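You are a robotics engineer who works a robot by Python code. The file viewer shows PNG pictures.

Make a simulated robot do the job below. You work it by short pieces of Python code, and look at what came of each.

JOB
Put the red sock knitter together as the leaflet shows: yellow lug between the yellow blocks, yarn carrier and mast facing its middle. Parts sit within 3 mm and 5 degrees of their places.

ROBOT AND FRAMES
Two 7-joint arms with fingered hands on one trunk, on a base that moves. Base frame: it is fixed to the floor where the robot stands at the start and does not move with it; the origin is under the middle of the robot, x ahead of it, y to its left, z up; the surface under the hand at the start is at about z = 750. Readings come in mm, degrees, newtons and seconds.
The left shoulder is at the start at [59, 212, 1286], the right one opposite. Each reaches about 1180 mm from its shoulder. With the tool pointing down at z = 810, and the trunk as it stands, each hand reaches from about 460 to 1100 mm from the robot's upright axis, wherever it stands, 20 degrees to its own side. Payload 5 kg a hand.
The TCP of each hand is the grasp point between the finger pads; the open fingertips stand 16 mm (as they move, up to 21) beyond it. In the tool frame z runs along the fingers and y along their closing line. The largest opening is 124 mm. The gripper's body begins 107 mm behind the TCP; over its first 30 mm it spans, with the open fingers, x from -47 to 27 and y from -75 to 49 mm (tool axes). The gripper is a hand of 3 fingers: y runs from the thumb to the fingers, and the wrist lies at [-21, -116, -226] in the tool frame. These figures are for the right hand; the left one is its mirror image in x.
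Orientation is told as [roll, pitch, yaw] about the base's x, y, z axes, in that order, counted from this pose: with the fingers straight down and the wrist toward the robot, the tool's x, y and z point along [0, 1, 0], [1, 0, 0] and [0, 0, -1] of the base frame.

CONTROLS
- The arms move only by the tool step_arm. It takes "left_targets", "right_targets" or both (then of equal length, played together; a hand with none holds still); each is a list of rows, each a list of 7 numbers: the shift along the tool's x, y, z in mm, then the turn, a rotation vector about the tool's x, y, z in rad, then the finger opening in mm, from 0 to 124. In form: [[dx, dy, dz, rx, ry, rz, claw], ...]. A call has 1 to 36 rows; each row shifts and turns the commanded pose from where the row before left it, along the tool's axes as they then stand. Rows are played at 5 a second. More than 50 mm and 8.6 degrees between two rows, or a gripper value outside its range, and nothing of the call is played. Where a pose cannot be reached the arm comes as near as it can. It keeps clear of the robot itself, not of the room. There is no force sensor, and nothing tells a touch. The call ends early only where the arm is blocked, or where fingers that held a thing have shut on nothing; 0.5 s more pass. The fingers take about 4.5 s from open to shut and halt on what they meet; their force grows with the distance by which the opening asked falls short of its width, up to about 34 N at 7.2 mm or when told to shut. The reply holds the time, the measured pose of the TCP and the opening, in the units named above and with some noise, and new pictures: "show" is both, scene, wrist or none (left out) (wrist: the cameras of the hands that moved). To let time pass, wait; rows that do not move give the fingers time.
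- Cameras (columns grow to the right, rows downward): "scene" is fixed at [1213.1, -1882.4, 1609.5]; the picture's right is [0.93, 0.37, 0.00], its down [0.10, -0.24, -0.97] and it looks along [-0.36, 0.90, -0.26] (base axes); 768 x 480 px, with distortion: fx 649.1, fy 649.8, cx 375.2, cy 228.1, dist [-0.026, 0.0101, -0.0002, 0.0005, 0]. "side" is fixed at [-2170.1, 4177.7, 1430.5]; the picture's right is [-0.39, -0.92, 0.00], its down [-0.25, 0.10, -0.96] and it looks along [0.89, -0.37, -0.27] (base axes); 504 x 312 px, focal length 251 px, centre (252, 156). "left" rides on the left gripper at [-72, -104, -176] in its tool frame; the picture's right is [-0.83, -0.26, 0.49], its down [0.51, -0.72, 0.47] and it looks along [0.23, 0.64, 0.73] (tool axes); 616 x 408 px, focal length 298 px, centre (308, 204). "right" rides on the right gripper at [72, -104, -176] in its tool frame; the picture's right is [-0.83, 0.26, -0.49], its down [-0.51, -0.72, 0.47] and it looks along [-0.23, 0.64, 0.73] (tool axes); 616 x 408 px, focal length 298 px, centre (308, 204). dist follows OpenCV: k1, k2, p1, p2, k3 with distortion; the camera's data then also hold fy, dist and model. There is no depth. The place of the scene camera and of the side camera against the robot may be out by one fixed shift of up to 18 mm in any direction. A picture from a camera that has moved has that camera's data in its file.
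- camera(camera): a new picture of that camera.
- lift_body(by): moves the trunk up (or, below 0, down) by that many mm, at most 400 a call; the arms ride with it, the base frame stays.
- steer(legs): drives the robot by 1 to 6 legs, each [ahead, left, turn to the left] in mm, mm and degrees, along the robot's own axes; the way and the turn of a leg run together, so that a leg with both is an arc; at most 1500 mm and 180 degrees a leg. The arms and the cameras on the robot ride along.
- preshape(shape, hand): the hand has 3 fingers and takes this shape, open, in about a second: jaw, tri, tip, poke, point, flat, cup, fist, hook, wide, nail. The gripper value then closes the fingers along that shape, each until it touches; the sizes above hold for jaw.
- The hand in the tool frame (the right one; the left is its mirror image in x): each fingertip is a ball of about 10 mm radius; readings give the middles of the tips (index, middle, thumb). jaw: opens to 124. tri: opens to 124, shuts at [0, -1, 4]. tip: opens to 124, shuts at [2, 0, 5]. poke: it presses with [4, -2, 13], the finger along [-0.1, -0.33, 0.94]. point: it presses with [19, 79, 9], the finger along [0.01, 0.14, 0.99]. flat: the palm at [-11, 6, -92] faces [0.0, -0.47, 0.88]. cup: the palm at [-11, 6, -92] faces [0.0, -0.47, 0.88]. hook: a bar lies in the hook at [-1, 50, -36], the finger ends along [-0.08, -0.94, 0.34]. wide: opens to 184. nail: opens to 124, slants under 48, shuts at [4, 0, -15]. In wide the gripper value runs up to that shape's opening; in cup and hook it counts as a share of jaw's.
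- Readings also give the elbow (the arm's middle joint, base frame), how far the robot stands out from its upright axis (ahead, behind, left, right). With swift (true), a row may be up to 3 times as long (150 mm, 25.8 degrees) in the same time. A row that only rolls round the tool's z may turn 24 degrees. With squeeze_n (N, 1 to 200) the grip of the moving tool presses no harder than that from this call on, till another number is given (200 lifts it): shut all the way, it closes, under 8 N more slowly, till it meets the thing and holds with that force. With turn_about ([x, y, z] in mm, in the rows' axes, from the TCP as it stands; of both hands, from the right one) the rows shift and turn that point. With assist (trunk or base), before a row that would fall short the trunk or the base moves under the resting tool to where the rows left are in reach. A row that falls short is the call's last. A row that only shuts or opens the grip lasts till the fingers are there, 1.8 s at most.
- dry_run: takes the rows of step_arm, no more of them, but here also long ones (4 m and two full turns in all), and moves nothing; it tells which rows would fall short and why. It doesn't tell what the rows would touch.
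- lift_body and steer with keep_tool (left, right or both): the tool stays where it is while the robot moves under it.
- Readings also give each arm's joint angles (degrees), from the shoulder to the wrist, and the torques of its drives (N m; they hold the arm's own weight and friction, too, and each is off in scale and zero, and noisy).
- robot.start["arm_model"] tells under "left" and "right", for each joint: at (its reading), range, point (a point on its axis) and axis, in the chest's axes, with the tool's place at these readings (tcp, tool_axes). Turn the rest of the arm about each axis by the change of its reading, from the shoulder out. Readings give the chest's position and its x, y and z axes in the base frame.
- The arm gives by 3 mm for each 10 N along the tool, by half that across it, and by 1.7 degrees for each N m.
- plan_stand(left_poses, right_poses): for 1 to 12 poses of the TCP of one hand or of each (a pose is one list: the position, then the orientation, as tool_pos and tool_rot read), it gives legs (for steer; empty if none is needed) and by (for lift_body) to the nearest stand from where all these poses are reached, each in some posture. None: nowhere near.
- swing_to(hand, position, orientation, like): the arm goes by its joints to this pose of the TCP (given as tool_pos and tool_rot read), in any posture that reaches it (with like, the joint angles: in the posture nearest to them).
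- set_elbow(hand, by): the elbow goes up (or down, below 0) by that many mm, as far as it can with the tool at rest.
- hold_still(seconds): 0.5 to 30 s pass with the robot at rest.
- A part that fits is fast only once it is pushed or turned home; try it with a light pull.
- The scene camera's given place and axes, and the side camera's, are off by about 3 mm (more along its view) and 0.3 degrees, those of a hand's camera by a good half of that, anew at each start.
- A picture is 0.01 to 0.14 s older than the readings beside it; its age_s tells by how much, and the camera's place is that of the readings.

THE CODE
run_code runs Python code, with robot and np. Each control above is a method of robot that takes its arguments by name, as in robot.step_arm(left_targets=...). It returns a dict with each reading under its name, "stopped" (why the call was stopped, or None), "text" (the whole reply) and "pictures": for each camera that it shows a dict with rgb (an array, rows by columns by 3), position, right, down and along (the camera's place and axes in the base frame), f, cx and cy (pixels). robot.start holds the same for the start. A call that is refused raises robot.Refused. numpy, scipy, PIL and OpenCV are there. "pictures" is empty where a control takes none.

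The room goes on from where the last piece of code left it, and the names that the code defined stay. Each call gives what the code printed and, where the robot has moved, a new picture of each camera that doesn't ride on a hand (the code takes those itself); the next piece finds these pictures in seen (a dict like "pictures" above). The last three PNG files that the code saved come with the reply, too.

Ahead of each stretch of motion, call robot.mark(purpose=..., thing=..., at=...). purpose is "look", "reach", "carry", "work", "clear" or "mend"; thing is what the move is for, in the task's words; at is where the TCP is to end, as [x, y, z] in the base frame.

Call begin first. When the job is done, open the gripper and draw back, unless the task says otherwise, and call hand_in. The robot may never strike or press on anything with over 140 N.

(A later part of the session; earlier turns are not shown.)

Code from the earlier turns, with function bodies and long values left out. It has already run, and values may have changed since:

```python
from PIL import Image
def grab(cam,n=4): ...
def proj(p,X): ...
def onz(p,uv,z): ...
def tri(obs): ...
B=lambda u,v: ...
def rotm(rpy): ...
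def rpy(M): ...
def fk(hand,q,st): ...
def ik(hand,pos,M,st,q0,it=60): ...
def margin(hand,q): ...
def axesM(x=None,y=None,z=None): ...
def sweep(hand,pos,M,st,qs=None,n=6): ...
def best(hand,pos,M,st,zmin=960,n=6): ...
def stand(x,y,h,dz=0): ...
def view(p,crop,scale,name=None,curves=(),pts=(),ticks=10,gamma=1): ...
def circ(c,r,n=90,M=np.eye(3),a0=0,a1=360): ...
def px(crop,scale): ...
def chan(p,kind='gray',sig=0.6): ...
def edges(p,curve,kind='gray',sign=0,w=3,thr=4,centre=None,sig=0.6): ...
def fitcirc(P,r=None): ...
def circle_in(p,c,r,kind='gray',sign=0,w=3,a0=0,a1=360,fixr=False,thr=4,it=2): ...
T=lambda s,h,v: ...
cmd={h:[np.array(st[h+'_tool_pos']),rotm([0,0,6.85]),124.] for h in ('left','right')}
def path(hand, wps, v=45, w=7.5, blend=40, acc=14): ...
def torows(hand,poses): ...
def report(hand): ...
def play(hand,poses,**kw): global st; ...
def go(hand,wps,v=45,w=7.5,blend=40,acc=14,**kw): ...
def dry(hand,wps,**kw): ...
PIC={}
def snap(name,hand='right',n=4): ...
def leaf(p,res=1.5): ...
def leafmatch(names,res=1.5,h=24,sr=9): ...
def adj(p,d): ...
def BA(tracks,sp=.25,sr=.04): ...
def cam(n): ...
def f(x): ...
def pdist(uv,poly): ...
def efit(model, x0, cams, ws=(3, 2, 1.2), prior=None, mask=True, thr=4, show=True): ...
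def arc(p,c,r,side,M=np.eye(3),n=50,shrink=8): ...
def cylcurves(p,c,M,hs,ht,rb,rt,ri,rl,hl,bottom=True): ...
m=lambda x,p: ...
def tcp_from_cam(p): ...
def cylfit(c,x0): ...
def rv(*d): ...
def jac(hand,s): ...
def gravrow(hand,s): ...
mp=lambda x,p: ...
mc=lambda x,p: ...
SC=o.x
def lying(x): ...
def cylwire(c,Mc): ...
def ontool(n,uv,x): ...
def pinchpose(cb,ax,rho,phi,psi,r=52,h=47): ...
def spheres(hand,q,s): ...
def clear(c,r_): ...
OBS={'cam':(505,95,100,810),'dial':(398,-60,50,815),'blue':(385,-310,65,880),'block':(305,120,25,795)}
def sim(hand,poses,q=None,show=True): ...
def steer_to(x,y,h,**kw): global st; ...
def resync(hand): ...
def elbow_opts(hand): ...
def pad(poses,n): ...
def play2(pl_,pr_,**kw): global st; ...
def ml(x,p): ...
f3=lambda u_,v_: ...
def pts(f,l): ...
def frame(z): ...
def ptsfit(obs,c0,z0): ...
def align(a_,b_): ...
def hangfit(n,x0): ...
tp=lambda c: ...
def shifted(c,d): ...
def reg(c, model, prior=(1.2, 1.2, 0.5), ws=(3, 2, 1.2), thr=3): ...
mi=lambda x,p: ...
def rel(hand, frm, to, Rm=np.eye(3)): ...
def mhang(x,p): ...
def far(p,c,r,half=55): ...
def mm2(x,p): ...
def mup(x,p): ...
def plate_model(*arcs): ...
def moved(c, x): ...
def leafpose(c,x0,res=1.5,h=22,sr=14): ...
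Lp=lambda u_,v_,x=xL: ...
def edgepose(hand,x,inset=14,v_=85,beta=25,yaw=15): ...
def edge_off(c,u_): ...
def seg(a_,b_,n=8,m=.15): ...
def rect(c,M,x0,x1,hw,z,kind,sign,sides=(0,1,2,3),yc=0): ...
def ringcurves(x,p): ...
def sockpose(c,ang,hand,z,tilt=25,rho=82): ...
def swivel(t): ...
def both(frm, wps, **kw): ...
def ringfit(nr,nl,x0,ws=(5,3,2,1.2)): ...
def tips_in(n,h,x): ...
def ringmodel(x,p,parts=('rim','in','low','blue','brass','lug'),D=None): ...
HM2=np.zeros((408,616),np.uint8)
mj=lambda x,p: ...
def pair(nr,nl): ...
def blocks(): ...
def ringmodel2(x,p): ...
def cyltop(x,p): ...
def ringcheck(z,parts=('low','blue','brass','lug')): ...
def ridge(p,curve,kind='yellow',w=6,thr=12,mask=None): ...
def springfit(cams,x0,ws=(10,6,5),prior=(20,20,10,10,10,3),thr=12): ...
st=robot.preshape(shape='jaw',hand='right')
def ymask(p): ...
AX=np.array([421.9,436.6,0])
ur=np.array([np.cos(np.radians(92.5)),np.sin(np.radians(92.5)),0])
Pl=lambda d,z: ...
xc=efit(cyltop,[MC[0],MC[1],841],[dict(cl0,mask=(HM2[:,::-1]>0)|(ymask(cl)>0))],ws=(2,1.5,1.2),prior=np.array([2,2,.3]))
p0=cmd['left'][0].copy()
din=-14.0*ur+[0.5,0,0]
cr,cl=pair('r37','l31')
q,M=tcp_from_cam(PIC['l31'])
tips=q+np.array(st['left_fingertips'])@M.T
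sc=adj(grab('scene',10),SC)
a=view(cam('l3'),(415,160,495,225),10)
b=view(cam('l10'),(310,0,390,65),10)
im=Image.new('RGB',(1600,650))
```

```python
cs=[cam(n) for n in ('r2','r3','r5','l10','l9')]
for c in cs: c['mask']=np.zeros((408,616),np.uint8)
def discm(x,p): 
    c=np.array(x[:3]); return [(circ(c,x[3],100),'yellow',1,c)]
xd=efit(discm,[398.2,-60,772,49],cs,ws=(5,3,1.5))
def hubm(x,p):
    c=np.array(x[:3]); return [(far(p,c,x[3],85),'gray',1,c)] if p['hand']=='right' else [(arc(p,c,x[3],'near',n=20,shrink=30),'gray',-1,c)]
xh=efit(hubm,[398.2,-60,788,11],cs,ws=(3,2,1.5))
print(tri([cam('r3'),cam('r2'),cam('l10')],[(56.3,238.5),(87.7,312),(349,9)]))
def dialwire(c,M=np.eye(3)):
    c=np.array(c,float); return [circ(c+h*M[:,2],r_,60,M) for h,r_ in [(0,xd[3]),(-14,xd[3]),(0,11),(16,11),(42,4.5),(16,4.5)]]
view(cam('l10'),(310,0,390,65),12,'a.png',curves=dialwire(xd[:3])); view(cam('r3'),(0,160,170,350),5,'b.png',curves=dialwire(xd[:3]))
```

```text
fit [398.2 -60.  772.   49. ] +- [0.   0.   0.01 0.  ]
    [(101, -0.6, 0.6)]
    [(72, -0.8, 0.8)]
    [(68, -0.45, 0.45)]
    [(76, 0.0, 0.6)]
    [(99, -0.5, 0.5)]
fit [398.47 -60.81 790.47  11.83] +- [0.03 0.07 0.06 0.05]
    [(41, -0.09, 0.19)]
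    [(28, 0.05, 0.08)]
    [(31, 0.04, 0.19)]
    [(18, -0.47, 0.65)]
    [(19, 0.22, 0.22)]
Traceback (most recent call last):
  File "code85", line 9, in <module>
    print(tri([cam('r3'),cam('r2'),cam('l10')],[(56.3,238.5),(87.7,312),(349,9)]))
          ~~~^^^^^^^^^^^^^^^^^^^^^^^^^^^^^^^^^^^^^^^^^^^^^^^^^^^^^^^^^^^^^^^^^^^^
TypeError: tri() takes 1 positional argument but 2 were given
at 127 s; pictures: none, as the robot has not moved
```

```python
def discm(x,p): 
    c=np.array(x[:3]); return [(circ(c,x[3],97,a0=1,a1=357),'yellow',1,c)]
xd=efit(discm,[398.3,-60.2,772.3,48.7],cs,ws=(5,3,1.5))
print(tri(list(zip([cam('r3'),cam('r2'),cam('l10')],[(56.3,238.5),(87.7,312),(349,9)]))))
def dialwire(c,M=np.eye(3)):
    c=np.array(c,float); return [circ(c+h*M[:,2],r_,60,M) for h,r_ in [(0,xd[3]),(-14,xd[3]),(0,12),(17,12),(42,5),(17,5)]]
view(cam('l10'),(310,0,390,65),12,'a.png',curves=dialwire(xd[:3])); view(cam('r3'),(0,160,170,350),5,'b.png',curves=dialwire(xd[:3]))
```

```text
fit [398.49 -60.43 772.32  49.4 ] +- [0.03 0.02 0.01 0.02]
    [(98, -0.1, 0.1)]
    [(70, 0.09, 0.1)]
    [(73, 0.09, 0.19)]
    [(83, -0.09, 0.59)]
    [(97, -0.29, 0.3)]
(array([399.36, -60.46, 817.29]), [[2.21, -0.5], [1.53, 0.3], [1.29, -0.13]])
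at 127 s; pictures: a.png, b.png
```

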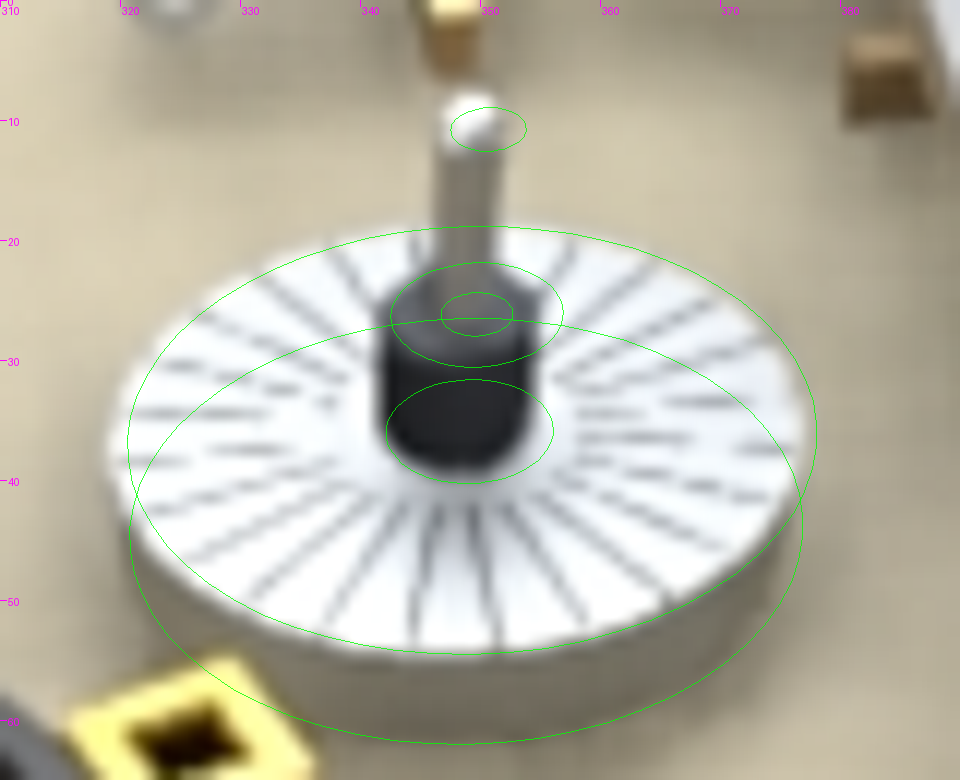

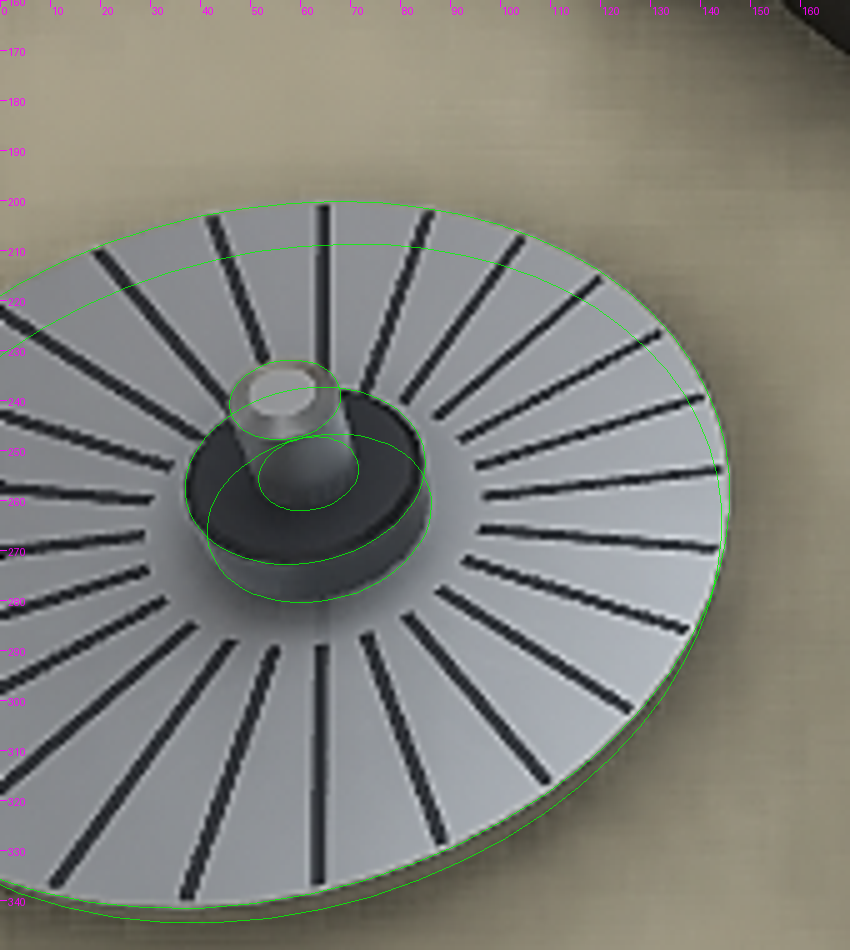

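```python
Mo=rotm([-45,0,0]); Po=np.array([412,585,955.])
robot.mark(purpose='clear',thing='spring ring',at=Po.tolist())
go('left',[(Po,Mo)],v=30,acc=10)
Md=rotm([0,0,20]); DC=np.array([398.5,-60.4,772.3]); hin=np.array([-3.0,1.5,0])
Pd=DC-Md@hin; Pd[2]=788
wps=[((378,330,1005),rotm([0,0,42]),36),(Pd+[0,25,110],Md,44),(Pd+[0,0,55],Md,44)]
ps=path('right',wps+[(Pd,Md,44)],blend=50); sim('right',ps)
robot.mark(purpose='reach',thing='dial',at=Pd.round().tolist())
go('right',wps,blend=50,squeeze_n=20)
cr,cl=pair('r38','l32')
view(cr,(0,0,616,408),2,'b.png',ticks=50,curves=dialwire(DC))
view(cl,(0,0,616,408),2,'c.png',ticks=50)
```

```text
left t 128.6 stopped None pos [410.2 584.5 954.7] err [-1.8 -0.5 -0.3] rot [-45.0, 0.1, 0.0] roterr [ 0.   0.1 -0. ] w 42.0
   tips [[-1.0, 29.2, 5.4], [12.7, -4.2, -57.3], [-1.0, -30.2, 3.1]] q [105.9, 72.9, -105.0, 107.7, 117.8, -18.9, 16.1] elbow [-81.4, 933.9, 1255.3] tau [26.67, 1.08, 20.53, 0.91, 0.58, 1.45, 0.0]
q [ 29.46  70.75 -30.84 116.79  42.61 -45.74  32.33] margin 27 elbow [ -41.68 -387.73 1115.48] wrist [ 294.32 -117.64 1013.48]
   {('tips', 'cyl'): (14, 0), ('tips', 'dial'): (-22, 13), ('knuck', 'dial'): (-4, 14), ('tips', 'table'): (16, 14), ('thumb', 'dial'): (14, 14)}
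right t 131.8 stopped None pos [395.  -58.6 843.2] err [-1.06 -0.51  0.2 ] rot [0.0, 0.0, 20.0] roterr [ 0.  0. -0.] w 43.5
   tips [[9.6, 31.9, 4.9], [-15.0, 31.0, 4.9], [0.6, -32.7, 3.4]] q [31.3, 75.3, -28.9, 120.9, 47.2, -48.2, 33.4] elbow [-38.0, -400.4, 1152.9] tau [24.44, 26.92, 15.02, 10.0, -0.32, 0.88, 0.16]
at 132 s; pictures: scene, side, b.png, c.png
```

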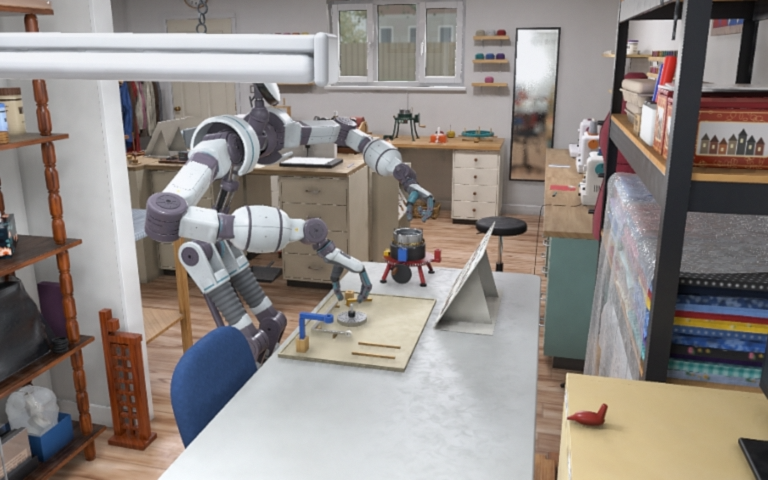

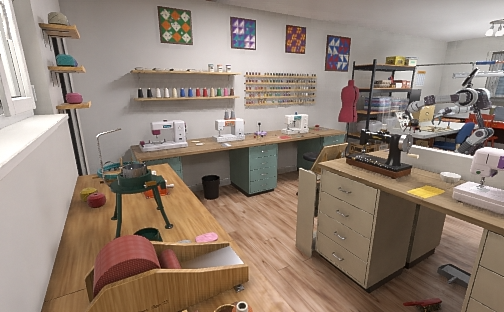

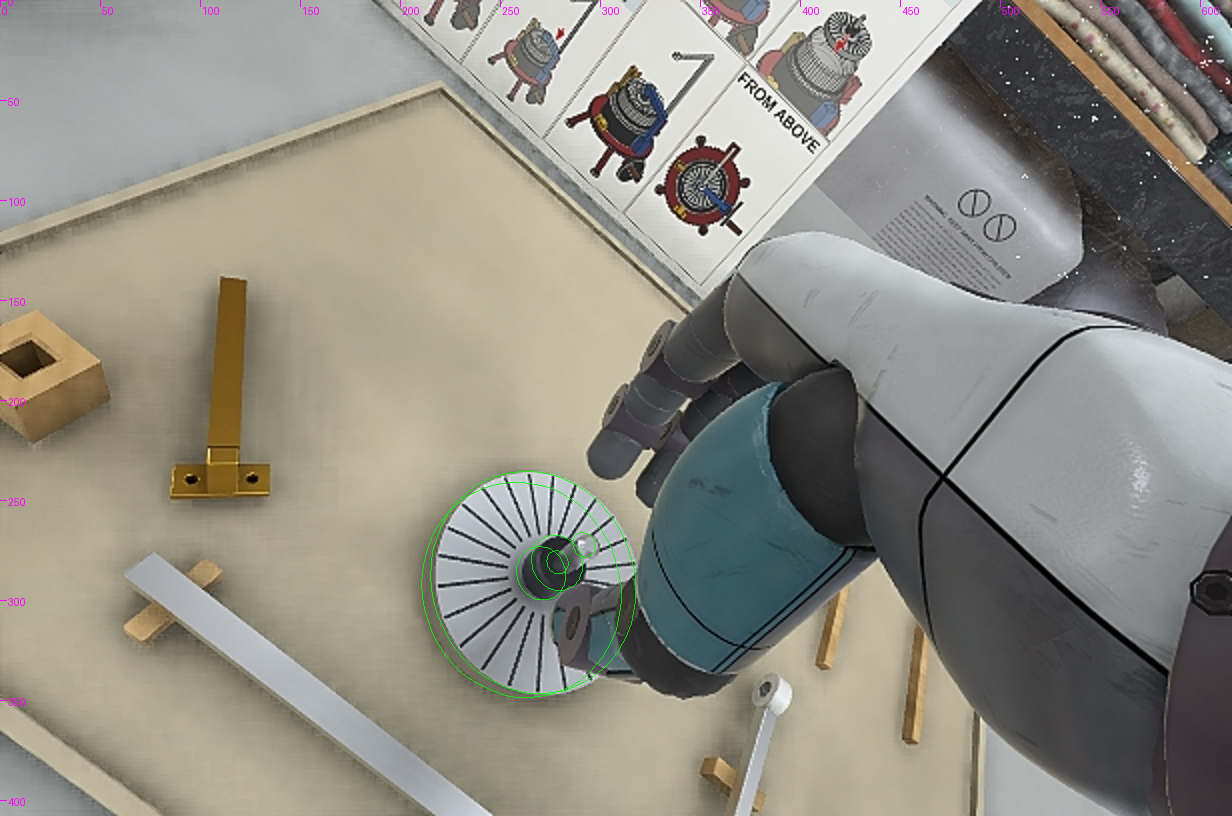

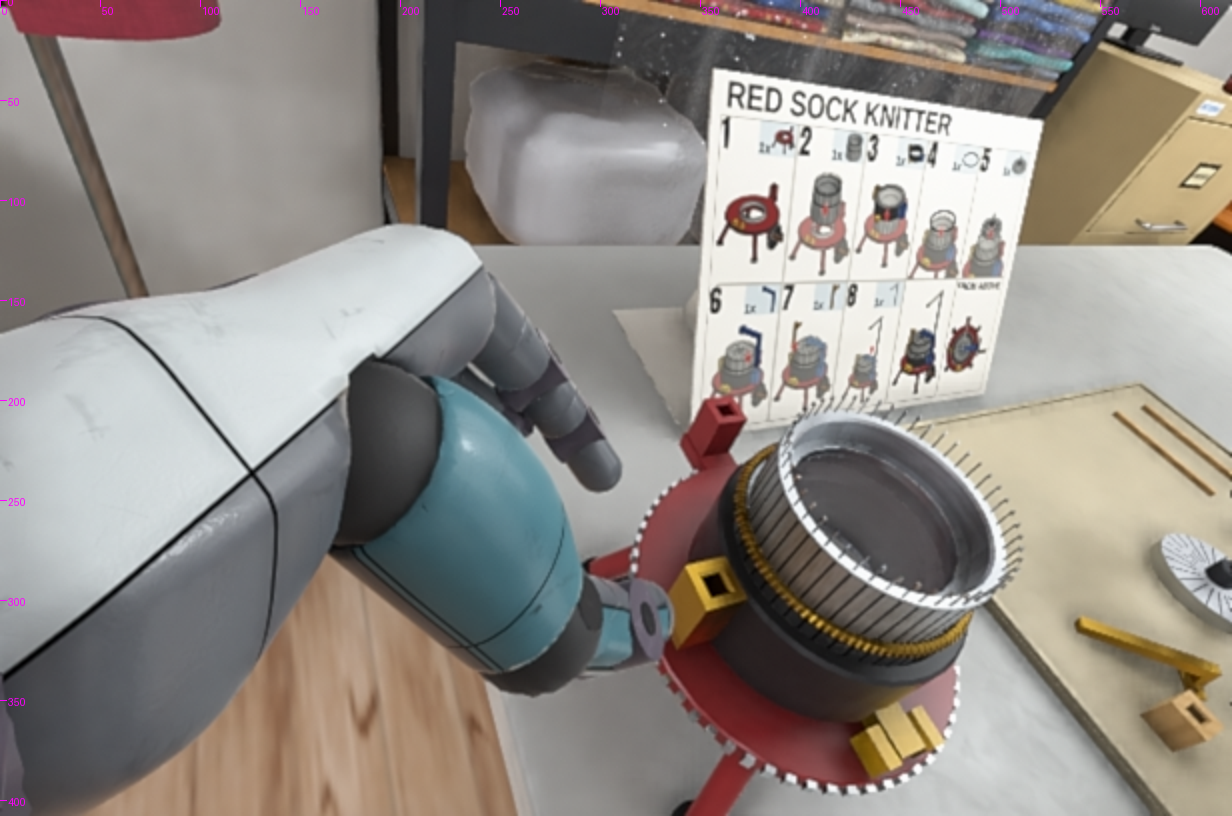

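```python
cr['mask']=cr['mask'].copy(); cr['mask'][288:340,272:330]=1
xd2=efit(discm,xd,[cr],ws=(3,1.5),prior=np.array([2,2,.2,.1]))
q,M=tcp_from_cam(PIC['r38']); print(q,M.T@(xd2[:3]-q))
d=xd2[:3]-Md@hin-q; Pd=cmd['right'][0]+[d[0],d[1],0]; Pd[2]=787.8; print(Pd)
go('right',[(Pd,Md,40)],v=20,acc=7)
snap('r39')
play('right',[(Pd,Md,0)],squeeze_n=20)
snap('r40')
view(cam('r39'),(200,150,400,350),5,'a.png',curves=dialwire(DC)); view(cam('r40'),(200,150,400,350),5,'b.png',curves=dialwire(DC))
```

```text
fit [399.53 -62.11 772.41  49.51] +- [0.11 0.06 0.19 0.05]
    [(77, -0.02, 0.07)]
[394.09 -61.09 843.08] [-2.8   4.86 70.66]
[399.07 -56.81 787.8 ]
right t 133.3 stopped None pos [397.1 -59.4 789.9] err [-1.97 -2.59  2.1 ] rot [-0.1, -0.1, 20.0] roterr [-0.06 -0.13 -0.  ] w 40.0
   tips [[9.2, 28.9, 5.0], [-15.3, 29.7, 5.4], [0.1, -30.7, 2.5]] q [29.7, 70.9, -30.7, 116.8, 42.9, -45.9, 32.2] elbow [-38.9, -387.8, 1115.2] tau [21.87, 27.18, 12.69, 9.74, -0.23, 0.65, 0.13]
right t 135.2 stopped None pos [397.4 -59.4 789.8] err [-1.67 -2.59  2.  ] rot [-0.1, -0.1, 19.9] roterr [-0.06 -0.13 -0.1 ] w 14.3
   tips [[9.1, 14.4, 5.2], [-15.5, 14.4, 5.2], [0.1, -20.1, 3.1]] q [29.7, 70.9, -30.7, 116.9, 42.9, -45.9, 32.3] elbow [-37.4, -388.6, 1116.7] tau [21.8, 26.23, 12.24, 10.38, -0.08, 0.28, -0.03]
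at 135 s; pictures: scene, side, a.png, b.png
```

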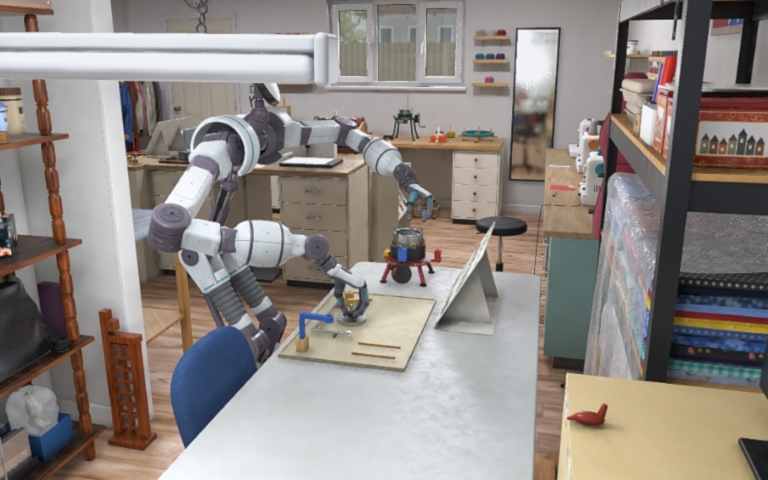

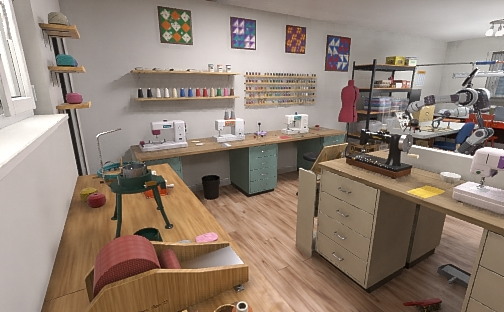

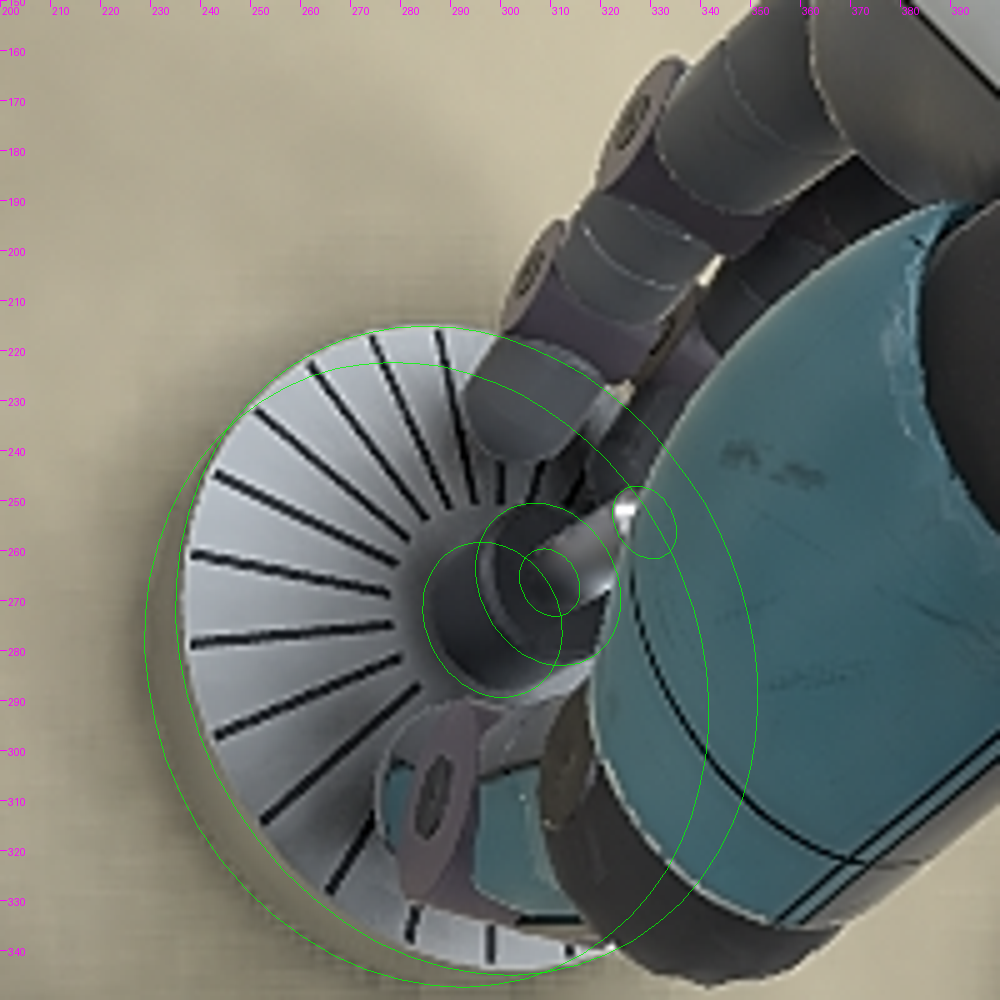

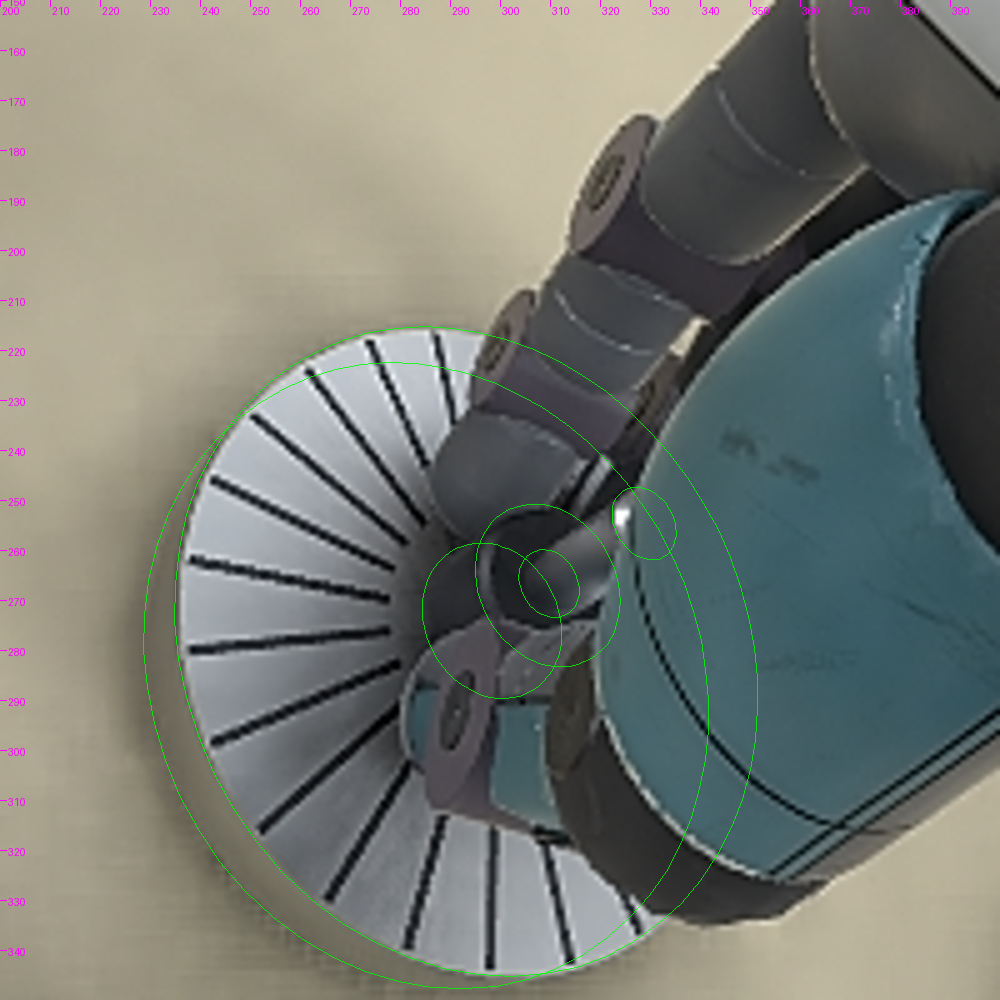

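```python
robot.mark(purpose='carry',thing='dial',at=[421,438,951])
go('right',[(Pd+[0,0,30],)],v=12,acc=5)
snap('r41')
def discm2(x,p): 
    c=np.array(x[:3]); return [(circ(c,49.45,97,rv(x[3],x[4],0),a0=1,a1=357),'yellow',1,c)]
def inhand(n):
    c=cam(n); c['mask']=HM2.copy(); c['mask'][195:240,292:340]=1
    q,M=tcp_from_cam(PIC[n]); x=efit(discm2,np.r_[q+M@[-3,0,17.5],0.01,0.01],[c],ws=(4,2,1.5),prior=np.array([5,5,5,5,5]),show=True); print('in tool',M.T@(x[:3]-q),x[3:]); return x
inhand('r40'); inhand('r41')
view(cam('r41'),(200,150,400,350),5,'b.png')
```

```text
right t 136.5 stopped None pos [397.4 -58.3 818.9] err [-1.67 -1.49  1.1 ] rot [-0.1, 0.1, 20.1] roterr [-0.13  0.06  0.1 ] w 12.7
   tips [[9.7, 13.5, 4.6], [-16.2, 14.1, 4.6], [0.6, -19.7, 2.5]] q [30.6, 72.9, -29.6, 119.1, 45.1, -47.6, 32.8] elbow [-38.9, -393.5, 1136.5] tau [28.35, 26.44, 15.62, 11.39, -0.42, 1.36, 0.09]
fit [399.05 -61.07 771.92  -0.34   0.11] +- [0.13 0.06 0.4  0.46 0.41]
    [(53, 0.01, 0.09)]
in tool [-2.92  0.04 17.27] [-0.34  0.11]
fit [397.43 -60.24 799.95   0.35   1.37] +- [0.13 0.06 0.34 0.38 0.38]
    [(54, -0.0, 0.09)]
in tool [-2.86  0.1  18.15] [0.35 1.37]
at 136 s; pictures: scene, side, b.png
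```

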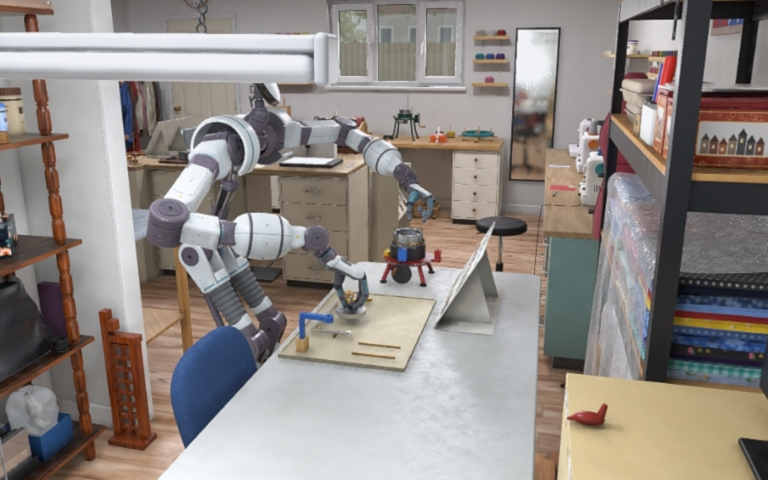

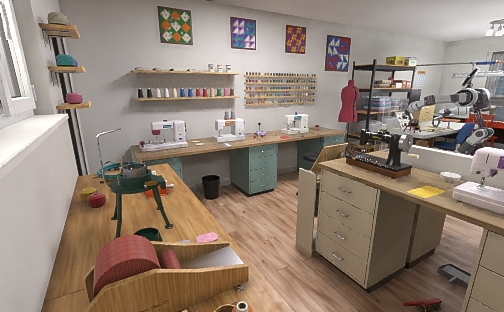

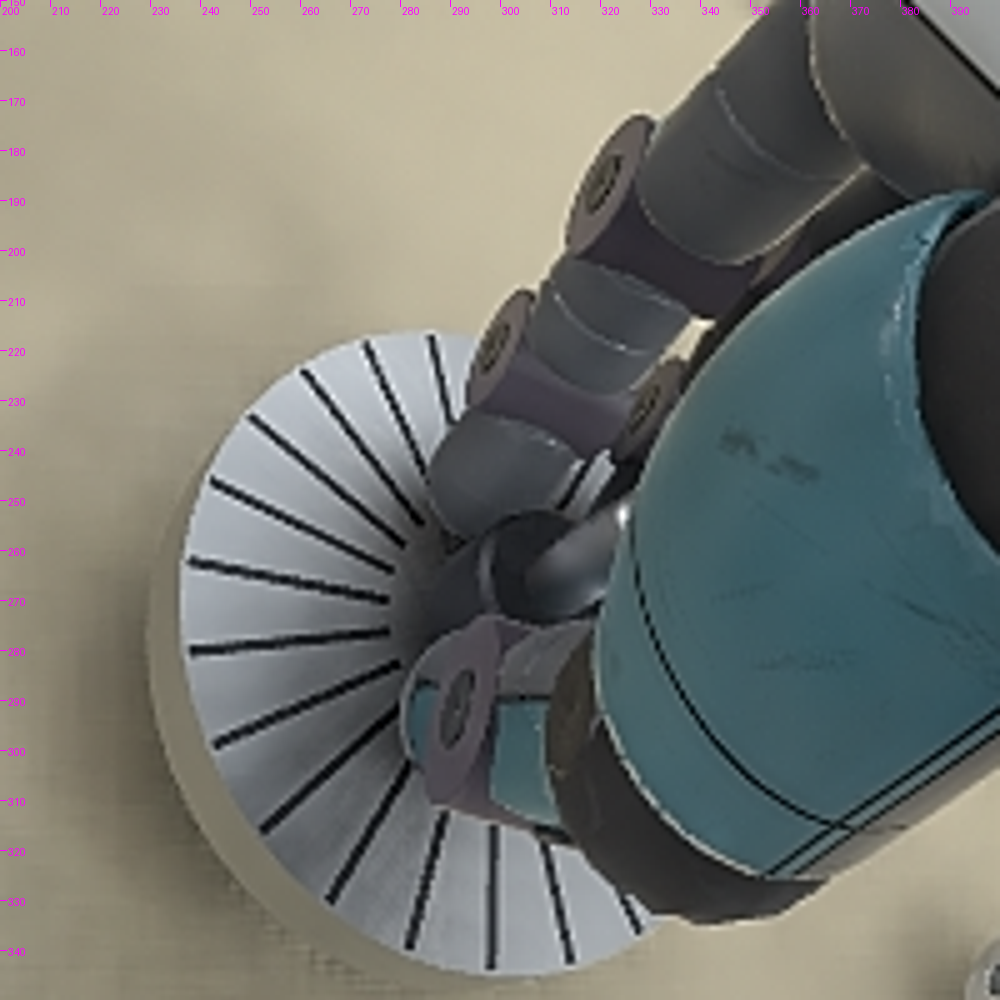

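```python
del OBS['dial']
Md2=rotm([0,0,45]); din_=np.array([-2.9,0.1,18.1])
Pa=AX-Md2@din_+[1,0.5,0]; Pa[2]=992
wps=[((402,0,900),rotm([0,0,23])),((416,290,1018),rotm([0,0,40])),(Pa+[0,-8,22],Md2),(Pa,Md2)]
ps=path('right',wps,v=40,acc=9,blend=50); sim('right',ps); print([p[0].round().tolist() for p in ps])
go('right',wps,v=40,acc=9,blend=50)
cr,cl=pair('r42','l33')
view(cr,(180,170,400,390),5,'b.png')
view(cl,(340,130,600,390),4,'c.png')
```

```text
q [ 74.68  19.53 -53.19 110.59  40.57 -87.24  28.36] margin 28 elbow [ 241.73  -36.48 1016.65] wrist [ 353.88  342.1  1217.51]
   {('tips', 'cyl'): (24, 17)}
[[399.0, -52.0, 825.0], [400.0, -42.0, 840.0], [401.0, -26.0, 862.0], [402.0, -5.0, 891.0], [403.0, 27.0, 911.0], [405.0, 64.0, 926.0], [407.0, 101.0, 941.0], [409.0, 138.0, 956.0], [410.0, 175.0, 971.0], [412.0, 212.0, 986.0], [414.0, 249.0, 1001.0], [416.0, 286.0, 1015.0], [417.0, 325.0, 1017.0], [419.0, 365.0, 1016.0], [420.0, 401.0, 1015.0], [421.0, 425.0, 1010.0], [421.0, 435.0, 1000.0], [421.0, 439.0, 992.0]]
right t 141.3 stopped None pos [421.2 438.  993. ] err [ 0.42 -1.08  1.  ] rot [-0.1, 0.0, 44.8] roterr [-0.07 -0.07 -0.2 ] w 12.6
   tips [[9.6, 14.2, 4.5], [-16.2, 14.1, 4.6], [0.3, -19.9, 2.3]] q [74.5, 19.5, -53.2, 110.7, 40.3, -87.4, 28.5] elbow [241.7, -40.4, 1016.6] tau [55.23, -3.34, 14.12, 13.02, -0.42, 1.36, 0.17]
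at 141 s; pictures: scene, side, b.png, c.png
```

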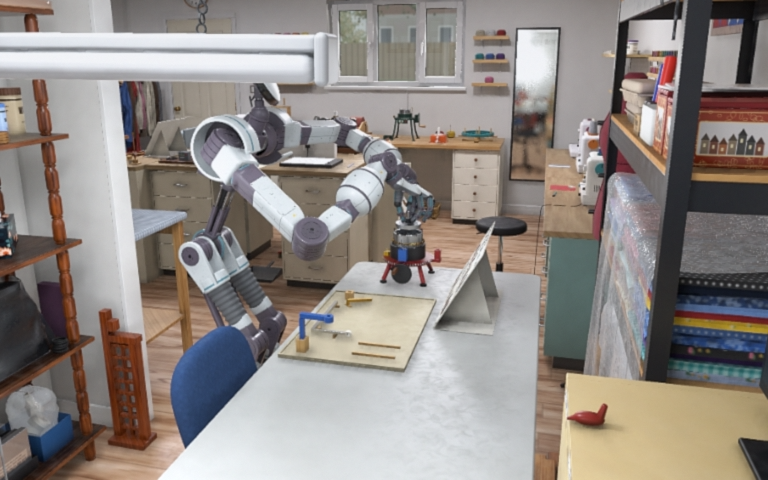

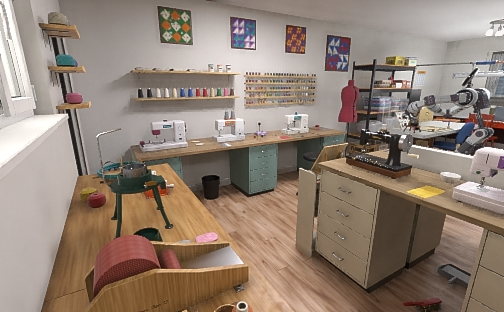

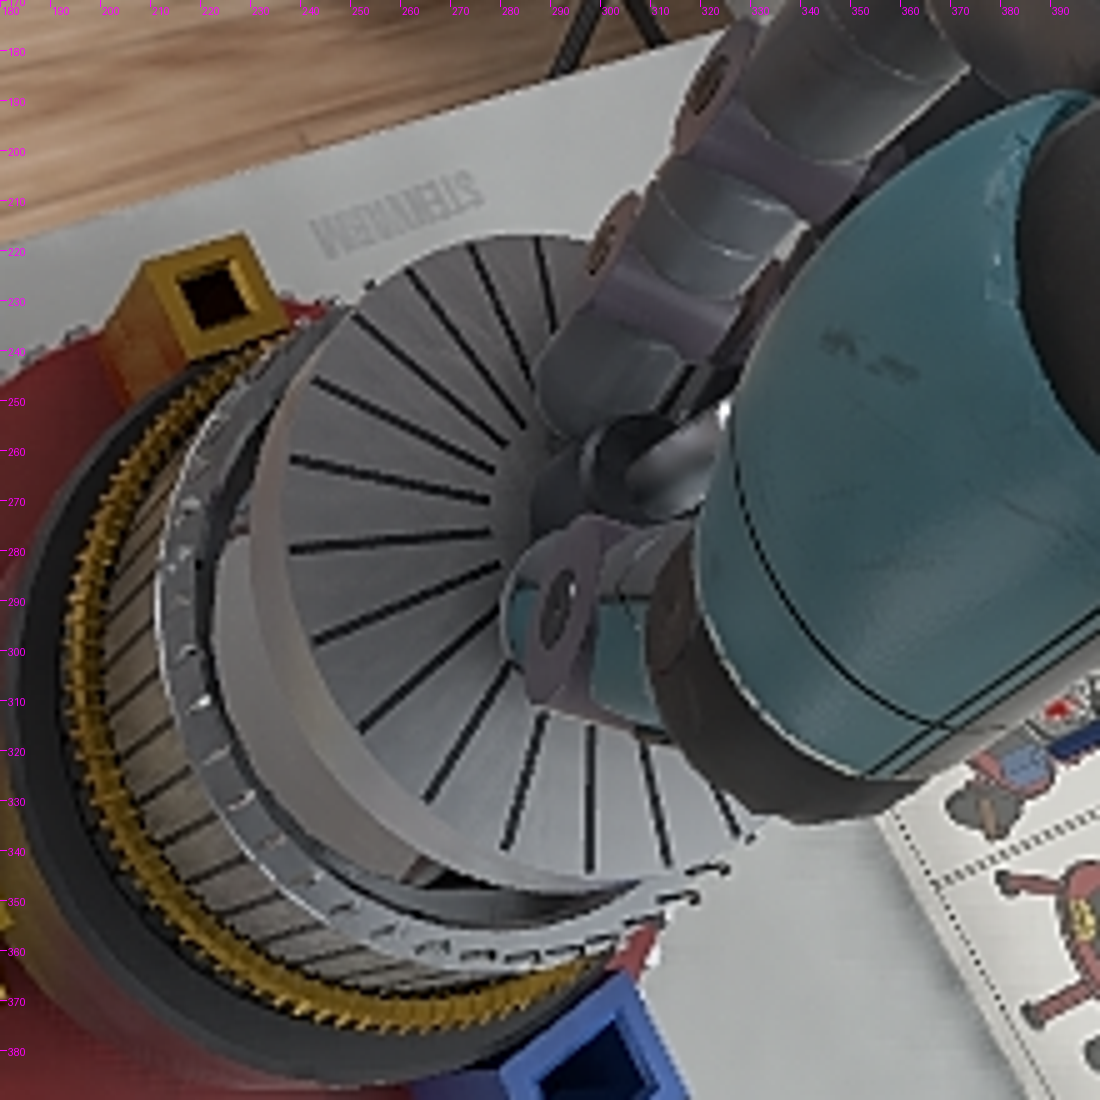

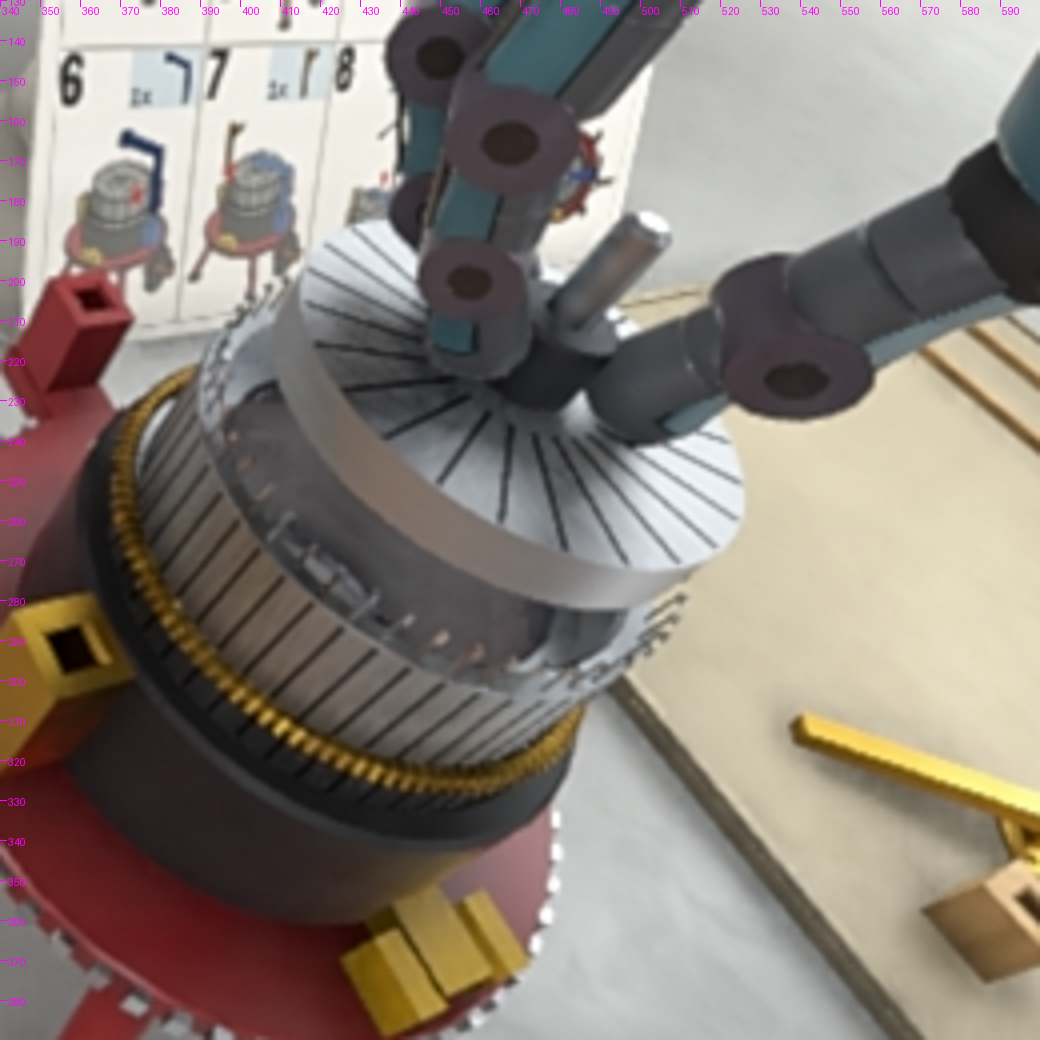

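```python
def dialm(x,p):
    c=np.array(x[:3]); M=rv(x[3],x[4],0)
    return [(circ(c,49.45,97,M,a0=1,a1=357),'gray',0,c),(arc(p,c-14*M[:,2],49.45,'near',M,40,15),'gray',0,c)]
def cylnear(x,p):
    c=np.array([x[0],x[1],x[2]+95.6]); d=p['position']-c; az=np.degrees(np.arctan2(d[1],d[0]))
    return [(circ(c,56.8,70,a0=az-80,a1=az+80),'gray',0,c)]
def meas_dial(cr,cl,xg):
    cr=dict(cr); cl=dict(cl); cr['mask']=HM2.copy(); cr['mask'][195:240,292:340]=1; cl['mask']=HM2[:,::-1].copy(); cl['mask'][100:238,436:600]=1
    xx=efit(dialm,xg,[cr,cl],ws=(3,2,1.2),prior=np.array([5,5,5,5,5]),thr=3)
    xc=efit(cylnear,[AX[0],AX[1],840.4],[cr,cl],ws=(2,1.5,1.2),thr=3)
    print('offset dial - cyl',xx[:3]-xc)
    for c_ in (cr,cl):
        a=efit(dialm,xx,[c_],ws=(1.5,1.2),prior=np.array([2,2,.1,.1,.1]),thr=3,show=False); b=efit(cylnear,xc,[c_],ws=(1.5,1.2),prior=np.array([2,2,.1]),thr=3,show=False); print(a[:3]-b)
    return xx,xc
xx,xc=meas_dial(cr,cl,np.r_[T(st,'right',din_),0.01,1])
cv=dialwire(xx[:3],rv(xx[3],xx[4],0))+[circ(xc+[0,0,95.6],56.8,100),circ(xc+[0,0,96],51,100)]
view(cr,(180,170,400,390),5,'b.png',curves=cv); view(cl,(340,130,600,390),4,'c.png',curves=cv)
```

```text
fit [421.81 435.58 972.61   1.02   2.76] +- [0.05 0.05 0.09 0.1  0.16]
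    [(48, 0.11, 0.36), (39, -0.05, 0.09)]
    [(53, 0.11, 0.3), (35, 0.08, 0.11)]
fit [421.96 435.42 840.08] +- [0.07 0.07 0.16]
    [(50, 0.01, 0.35)]
    [(35, 0.1, 0.5)]
offset dial - cyl [ -0.15   0.15 132.54]
[  0.44   0.97 132.44]
[ -0.28   0.51 132.53]
at 141 s; pictures: b.png, c.png
```

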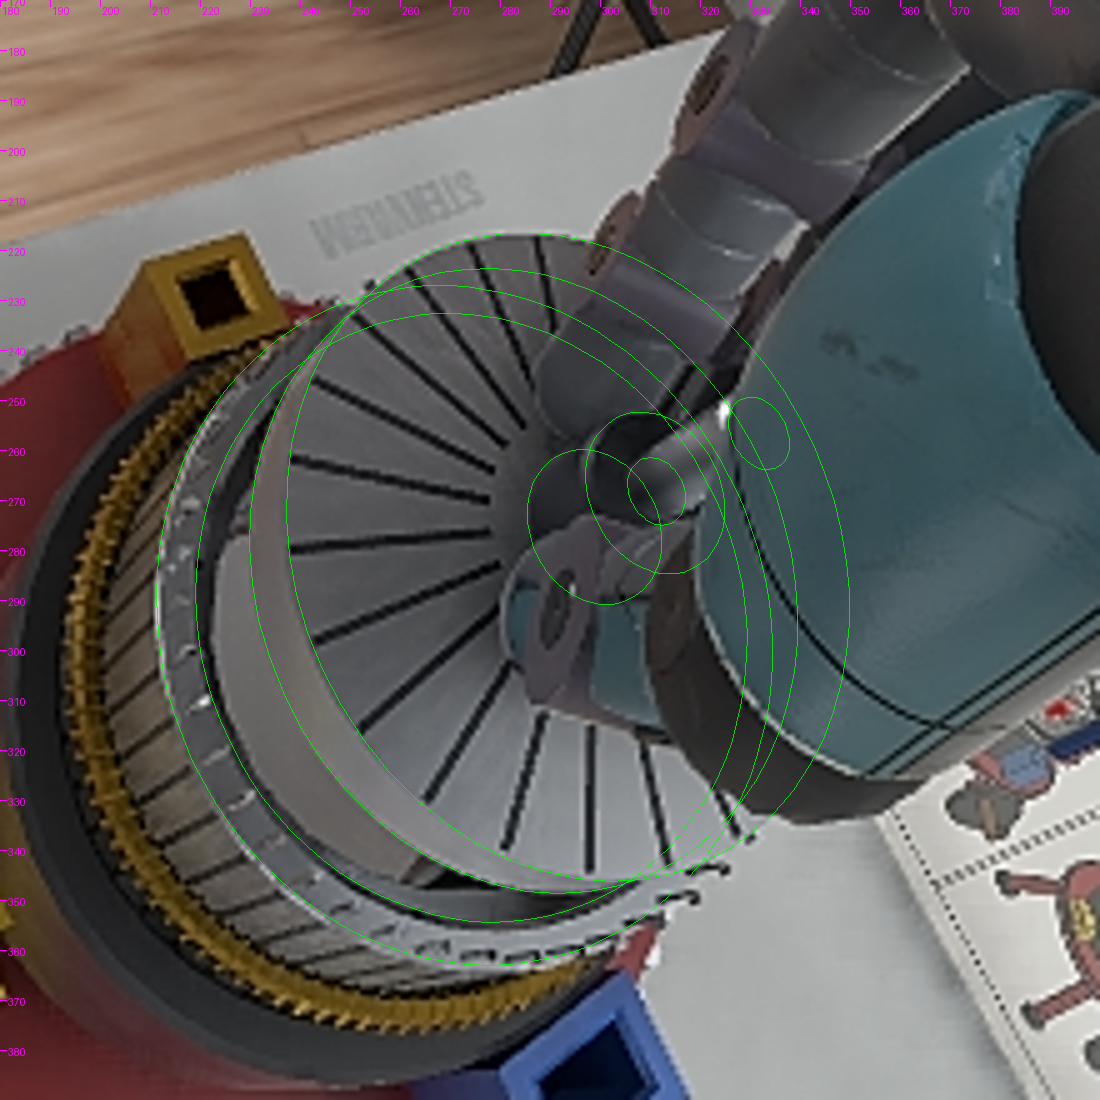

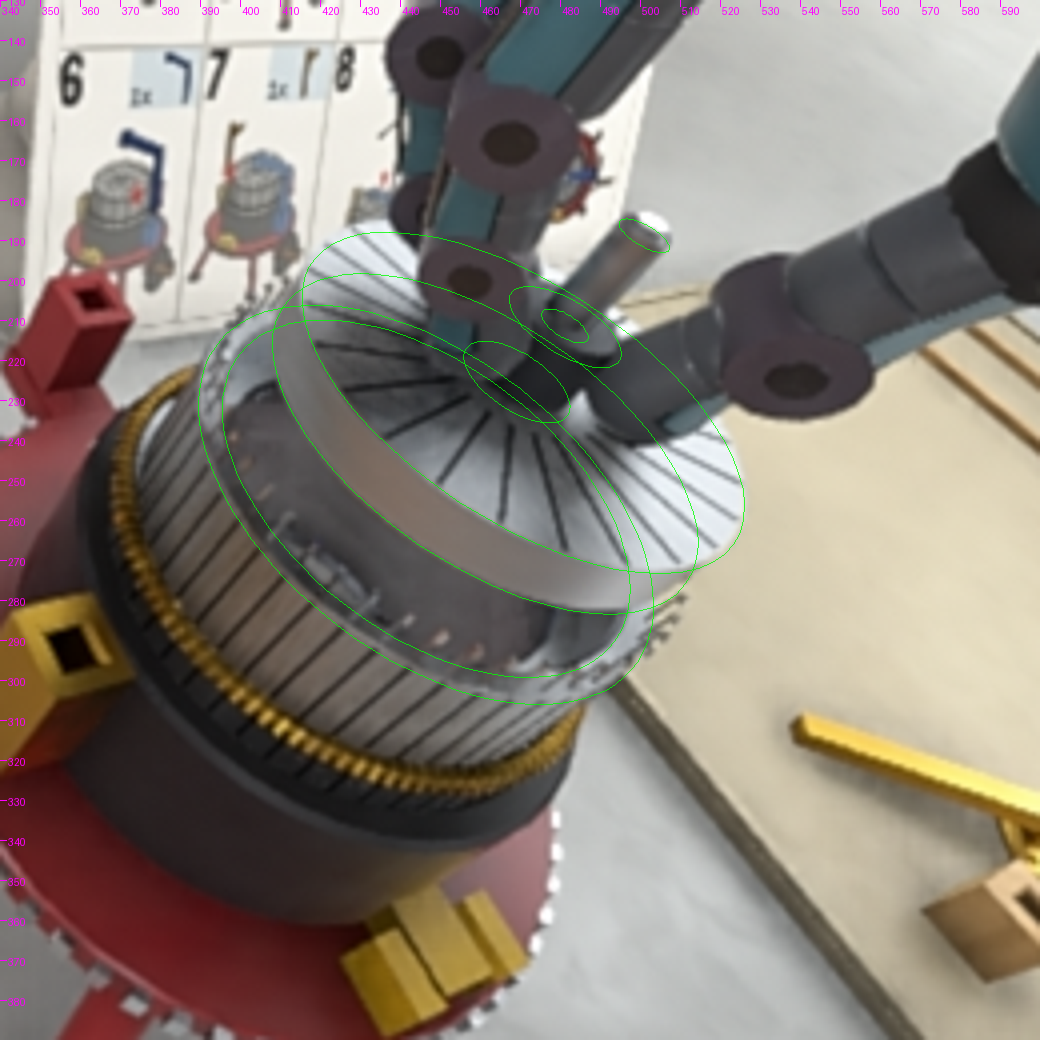

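```python
Rm=rv(-0.9,-2.4,0)
P1,M1=rel('right',xx[:3],xx[:3]+[0,-0.4,-19],Rm)
go('right',[(P1,M1)],v=7,acc=4)
cr,cl=pair('r43','l34')
def meas_dial(cr,cl,xg):
    cr=dict(cr); cl=dict(cl); cr['mask']=HM2.copy(); cr['mask'][195:240,292:340]=1; cl['mask']=HM2[:,::-1].copy(); u=proj(cl,xg[:3]).astype(int); cl['mask'][100:u[1]+13,u[0]-33:600]=1
    xx=efit(dialm,xg,[cr,cl],ws=(2.5,1.6,1.2),prior=np.array([5,5,5,5,5]),thr=3)
    xc=efit(cylnear,[AX[0],AX[1]-.6,840.4],[cr,cl],ws=(2,1.5,1.2),thr=3)
    print('offset dial - cyl',xx[:3]-xc)
    for c_ in (cr,cl):
        a=efit(dialm,xx,[c_],ws=(1.5,1.2),prior=np.array([2,2,.1,.1,.1]),thr=3,show=False); b=efit(cylnear,xc,[c_],ws=(1.5,1.2),prior=np.array([2,2,.1]),thr=3,show=False); print(a[:3]-b)
    return xx,xc
xx,xc=meas_dial(cr,cl,np.r_[xx[:3]+[0,-.4,-19],0.01,0.2])
cv=dialwire(xx[:3],rv(xx[3],xx[4],0))[:2]+[circ(xc+[0,0,95.6],56.8,100)]
view(cr,(190,180,360,370),6,'b.png',curves=cv); view(cl,(360,170,540,340),6,'c.png',curves=cv)
```

```text
right t 142.7 stopped None pos [419.6 438.3 972.2] err [-0.37 -0.68 -0.68] rot [-2.3, -0.9, 44.8] roterr [-0.09  0.14 -0.22] w 12.6
   tips [[9.6, 14.2, 4.5], [-16.2, 14.1, 4.6], [0.3, -19.9, 2.3]] q [73.3, 20.0, -54.9, 111.3, 36.8, -86.0, 28.4] elbow [236.5, -43.1, 1010.5] tau [53.82, -3.54, 13.56, 13.72, -0.7, 1.51, 0.13]
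fit [422.52 435.42 955.25  -1.58  -1.29] +- [0.04 0.04 0.1  0.12 0.17]
    [(40, 0.07, 0.13), (37, -0.01, 0.17)]
    [(56, -0.05, 0.19), (32, -0.27, 0.39)]
fit [422.47 435.11 841.78] +- [0.06 0.05 0.11]
    [(64, -0.1, 0.19)]
    [(61, -0.02, 0.39)]
offset dial - cyl [  0.05   0.31 113.46]
[  0.17   0.31 113.43]
[ -0.65   0.09 113.44]
at 143 s; pictures: scene, side, b.png, c.png
```

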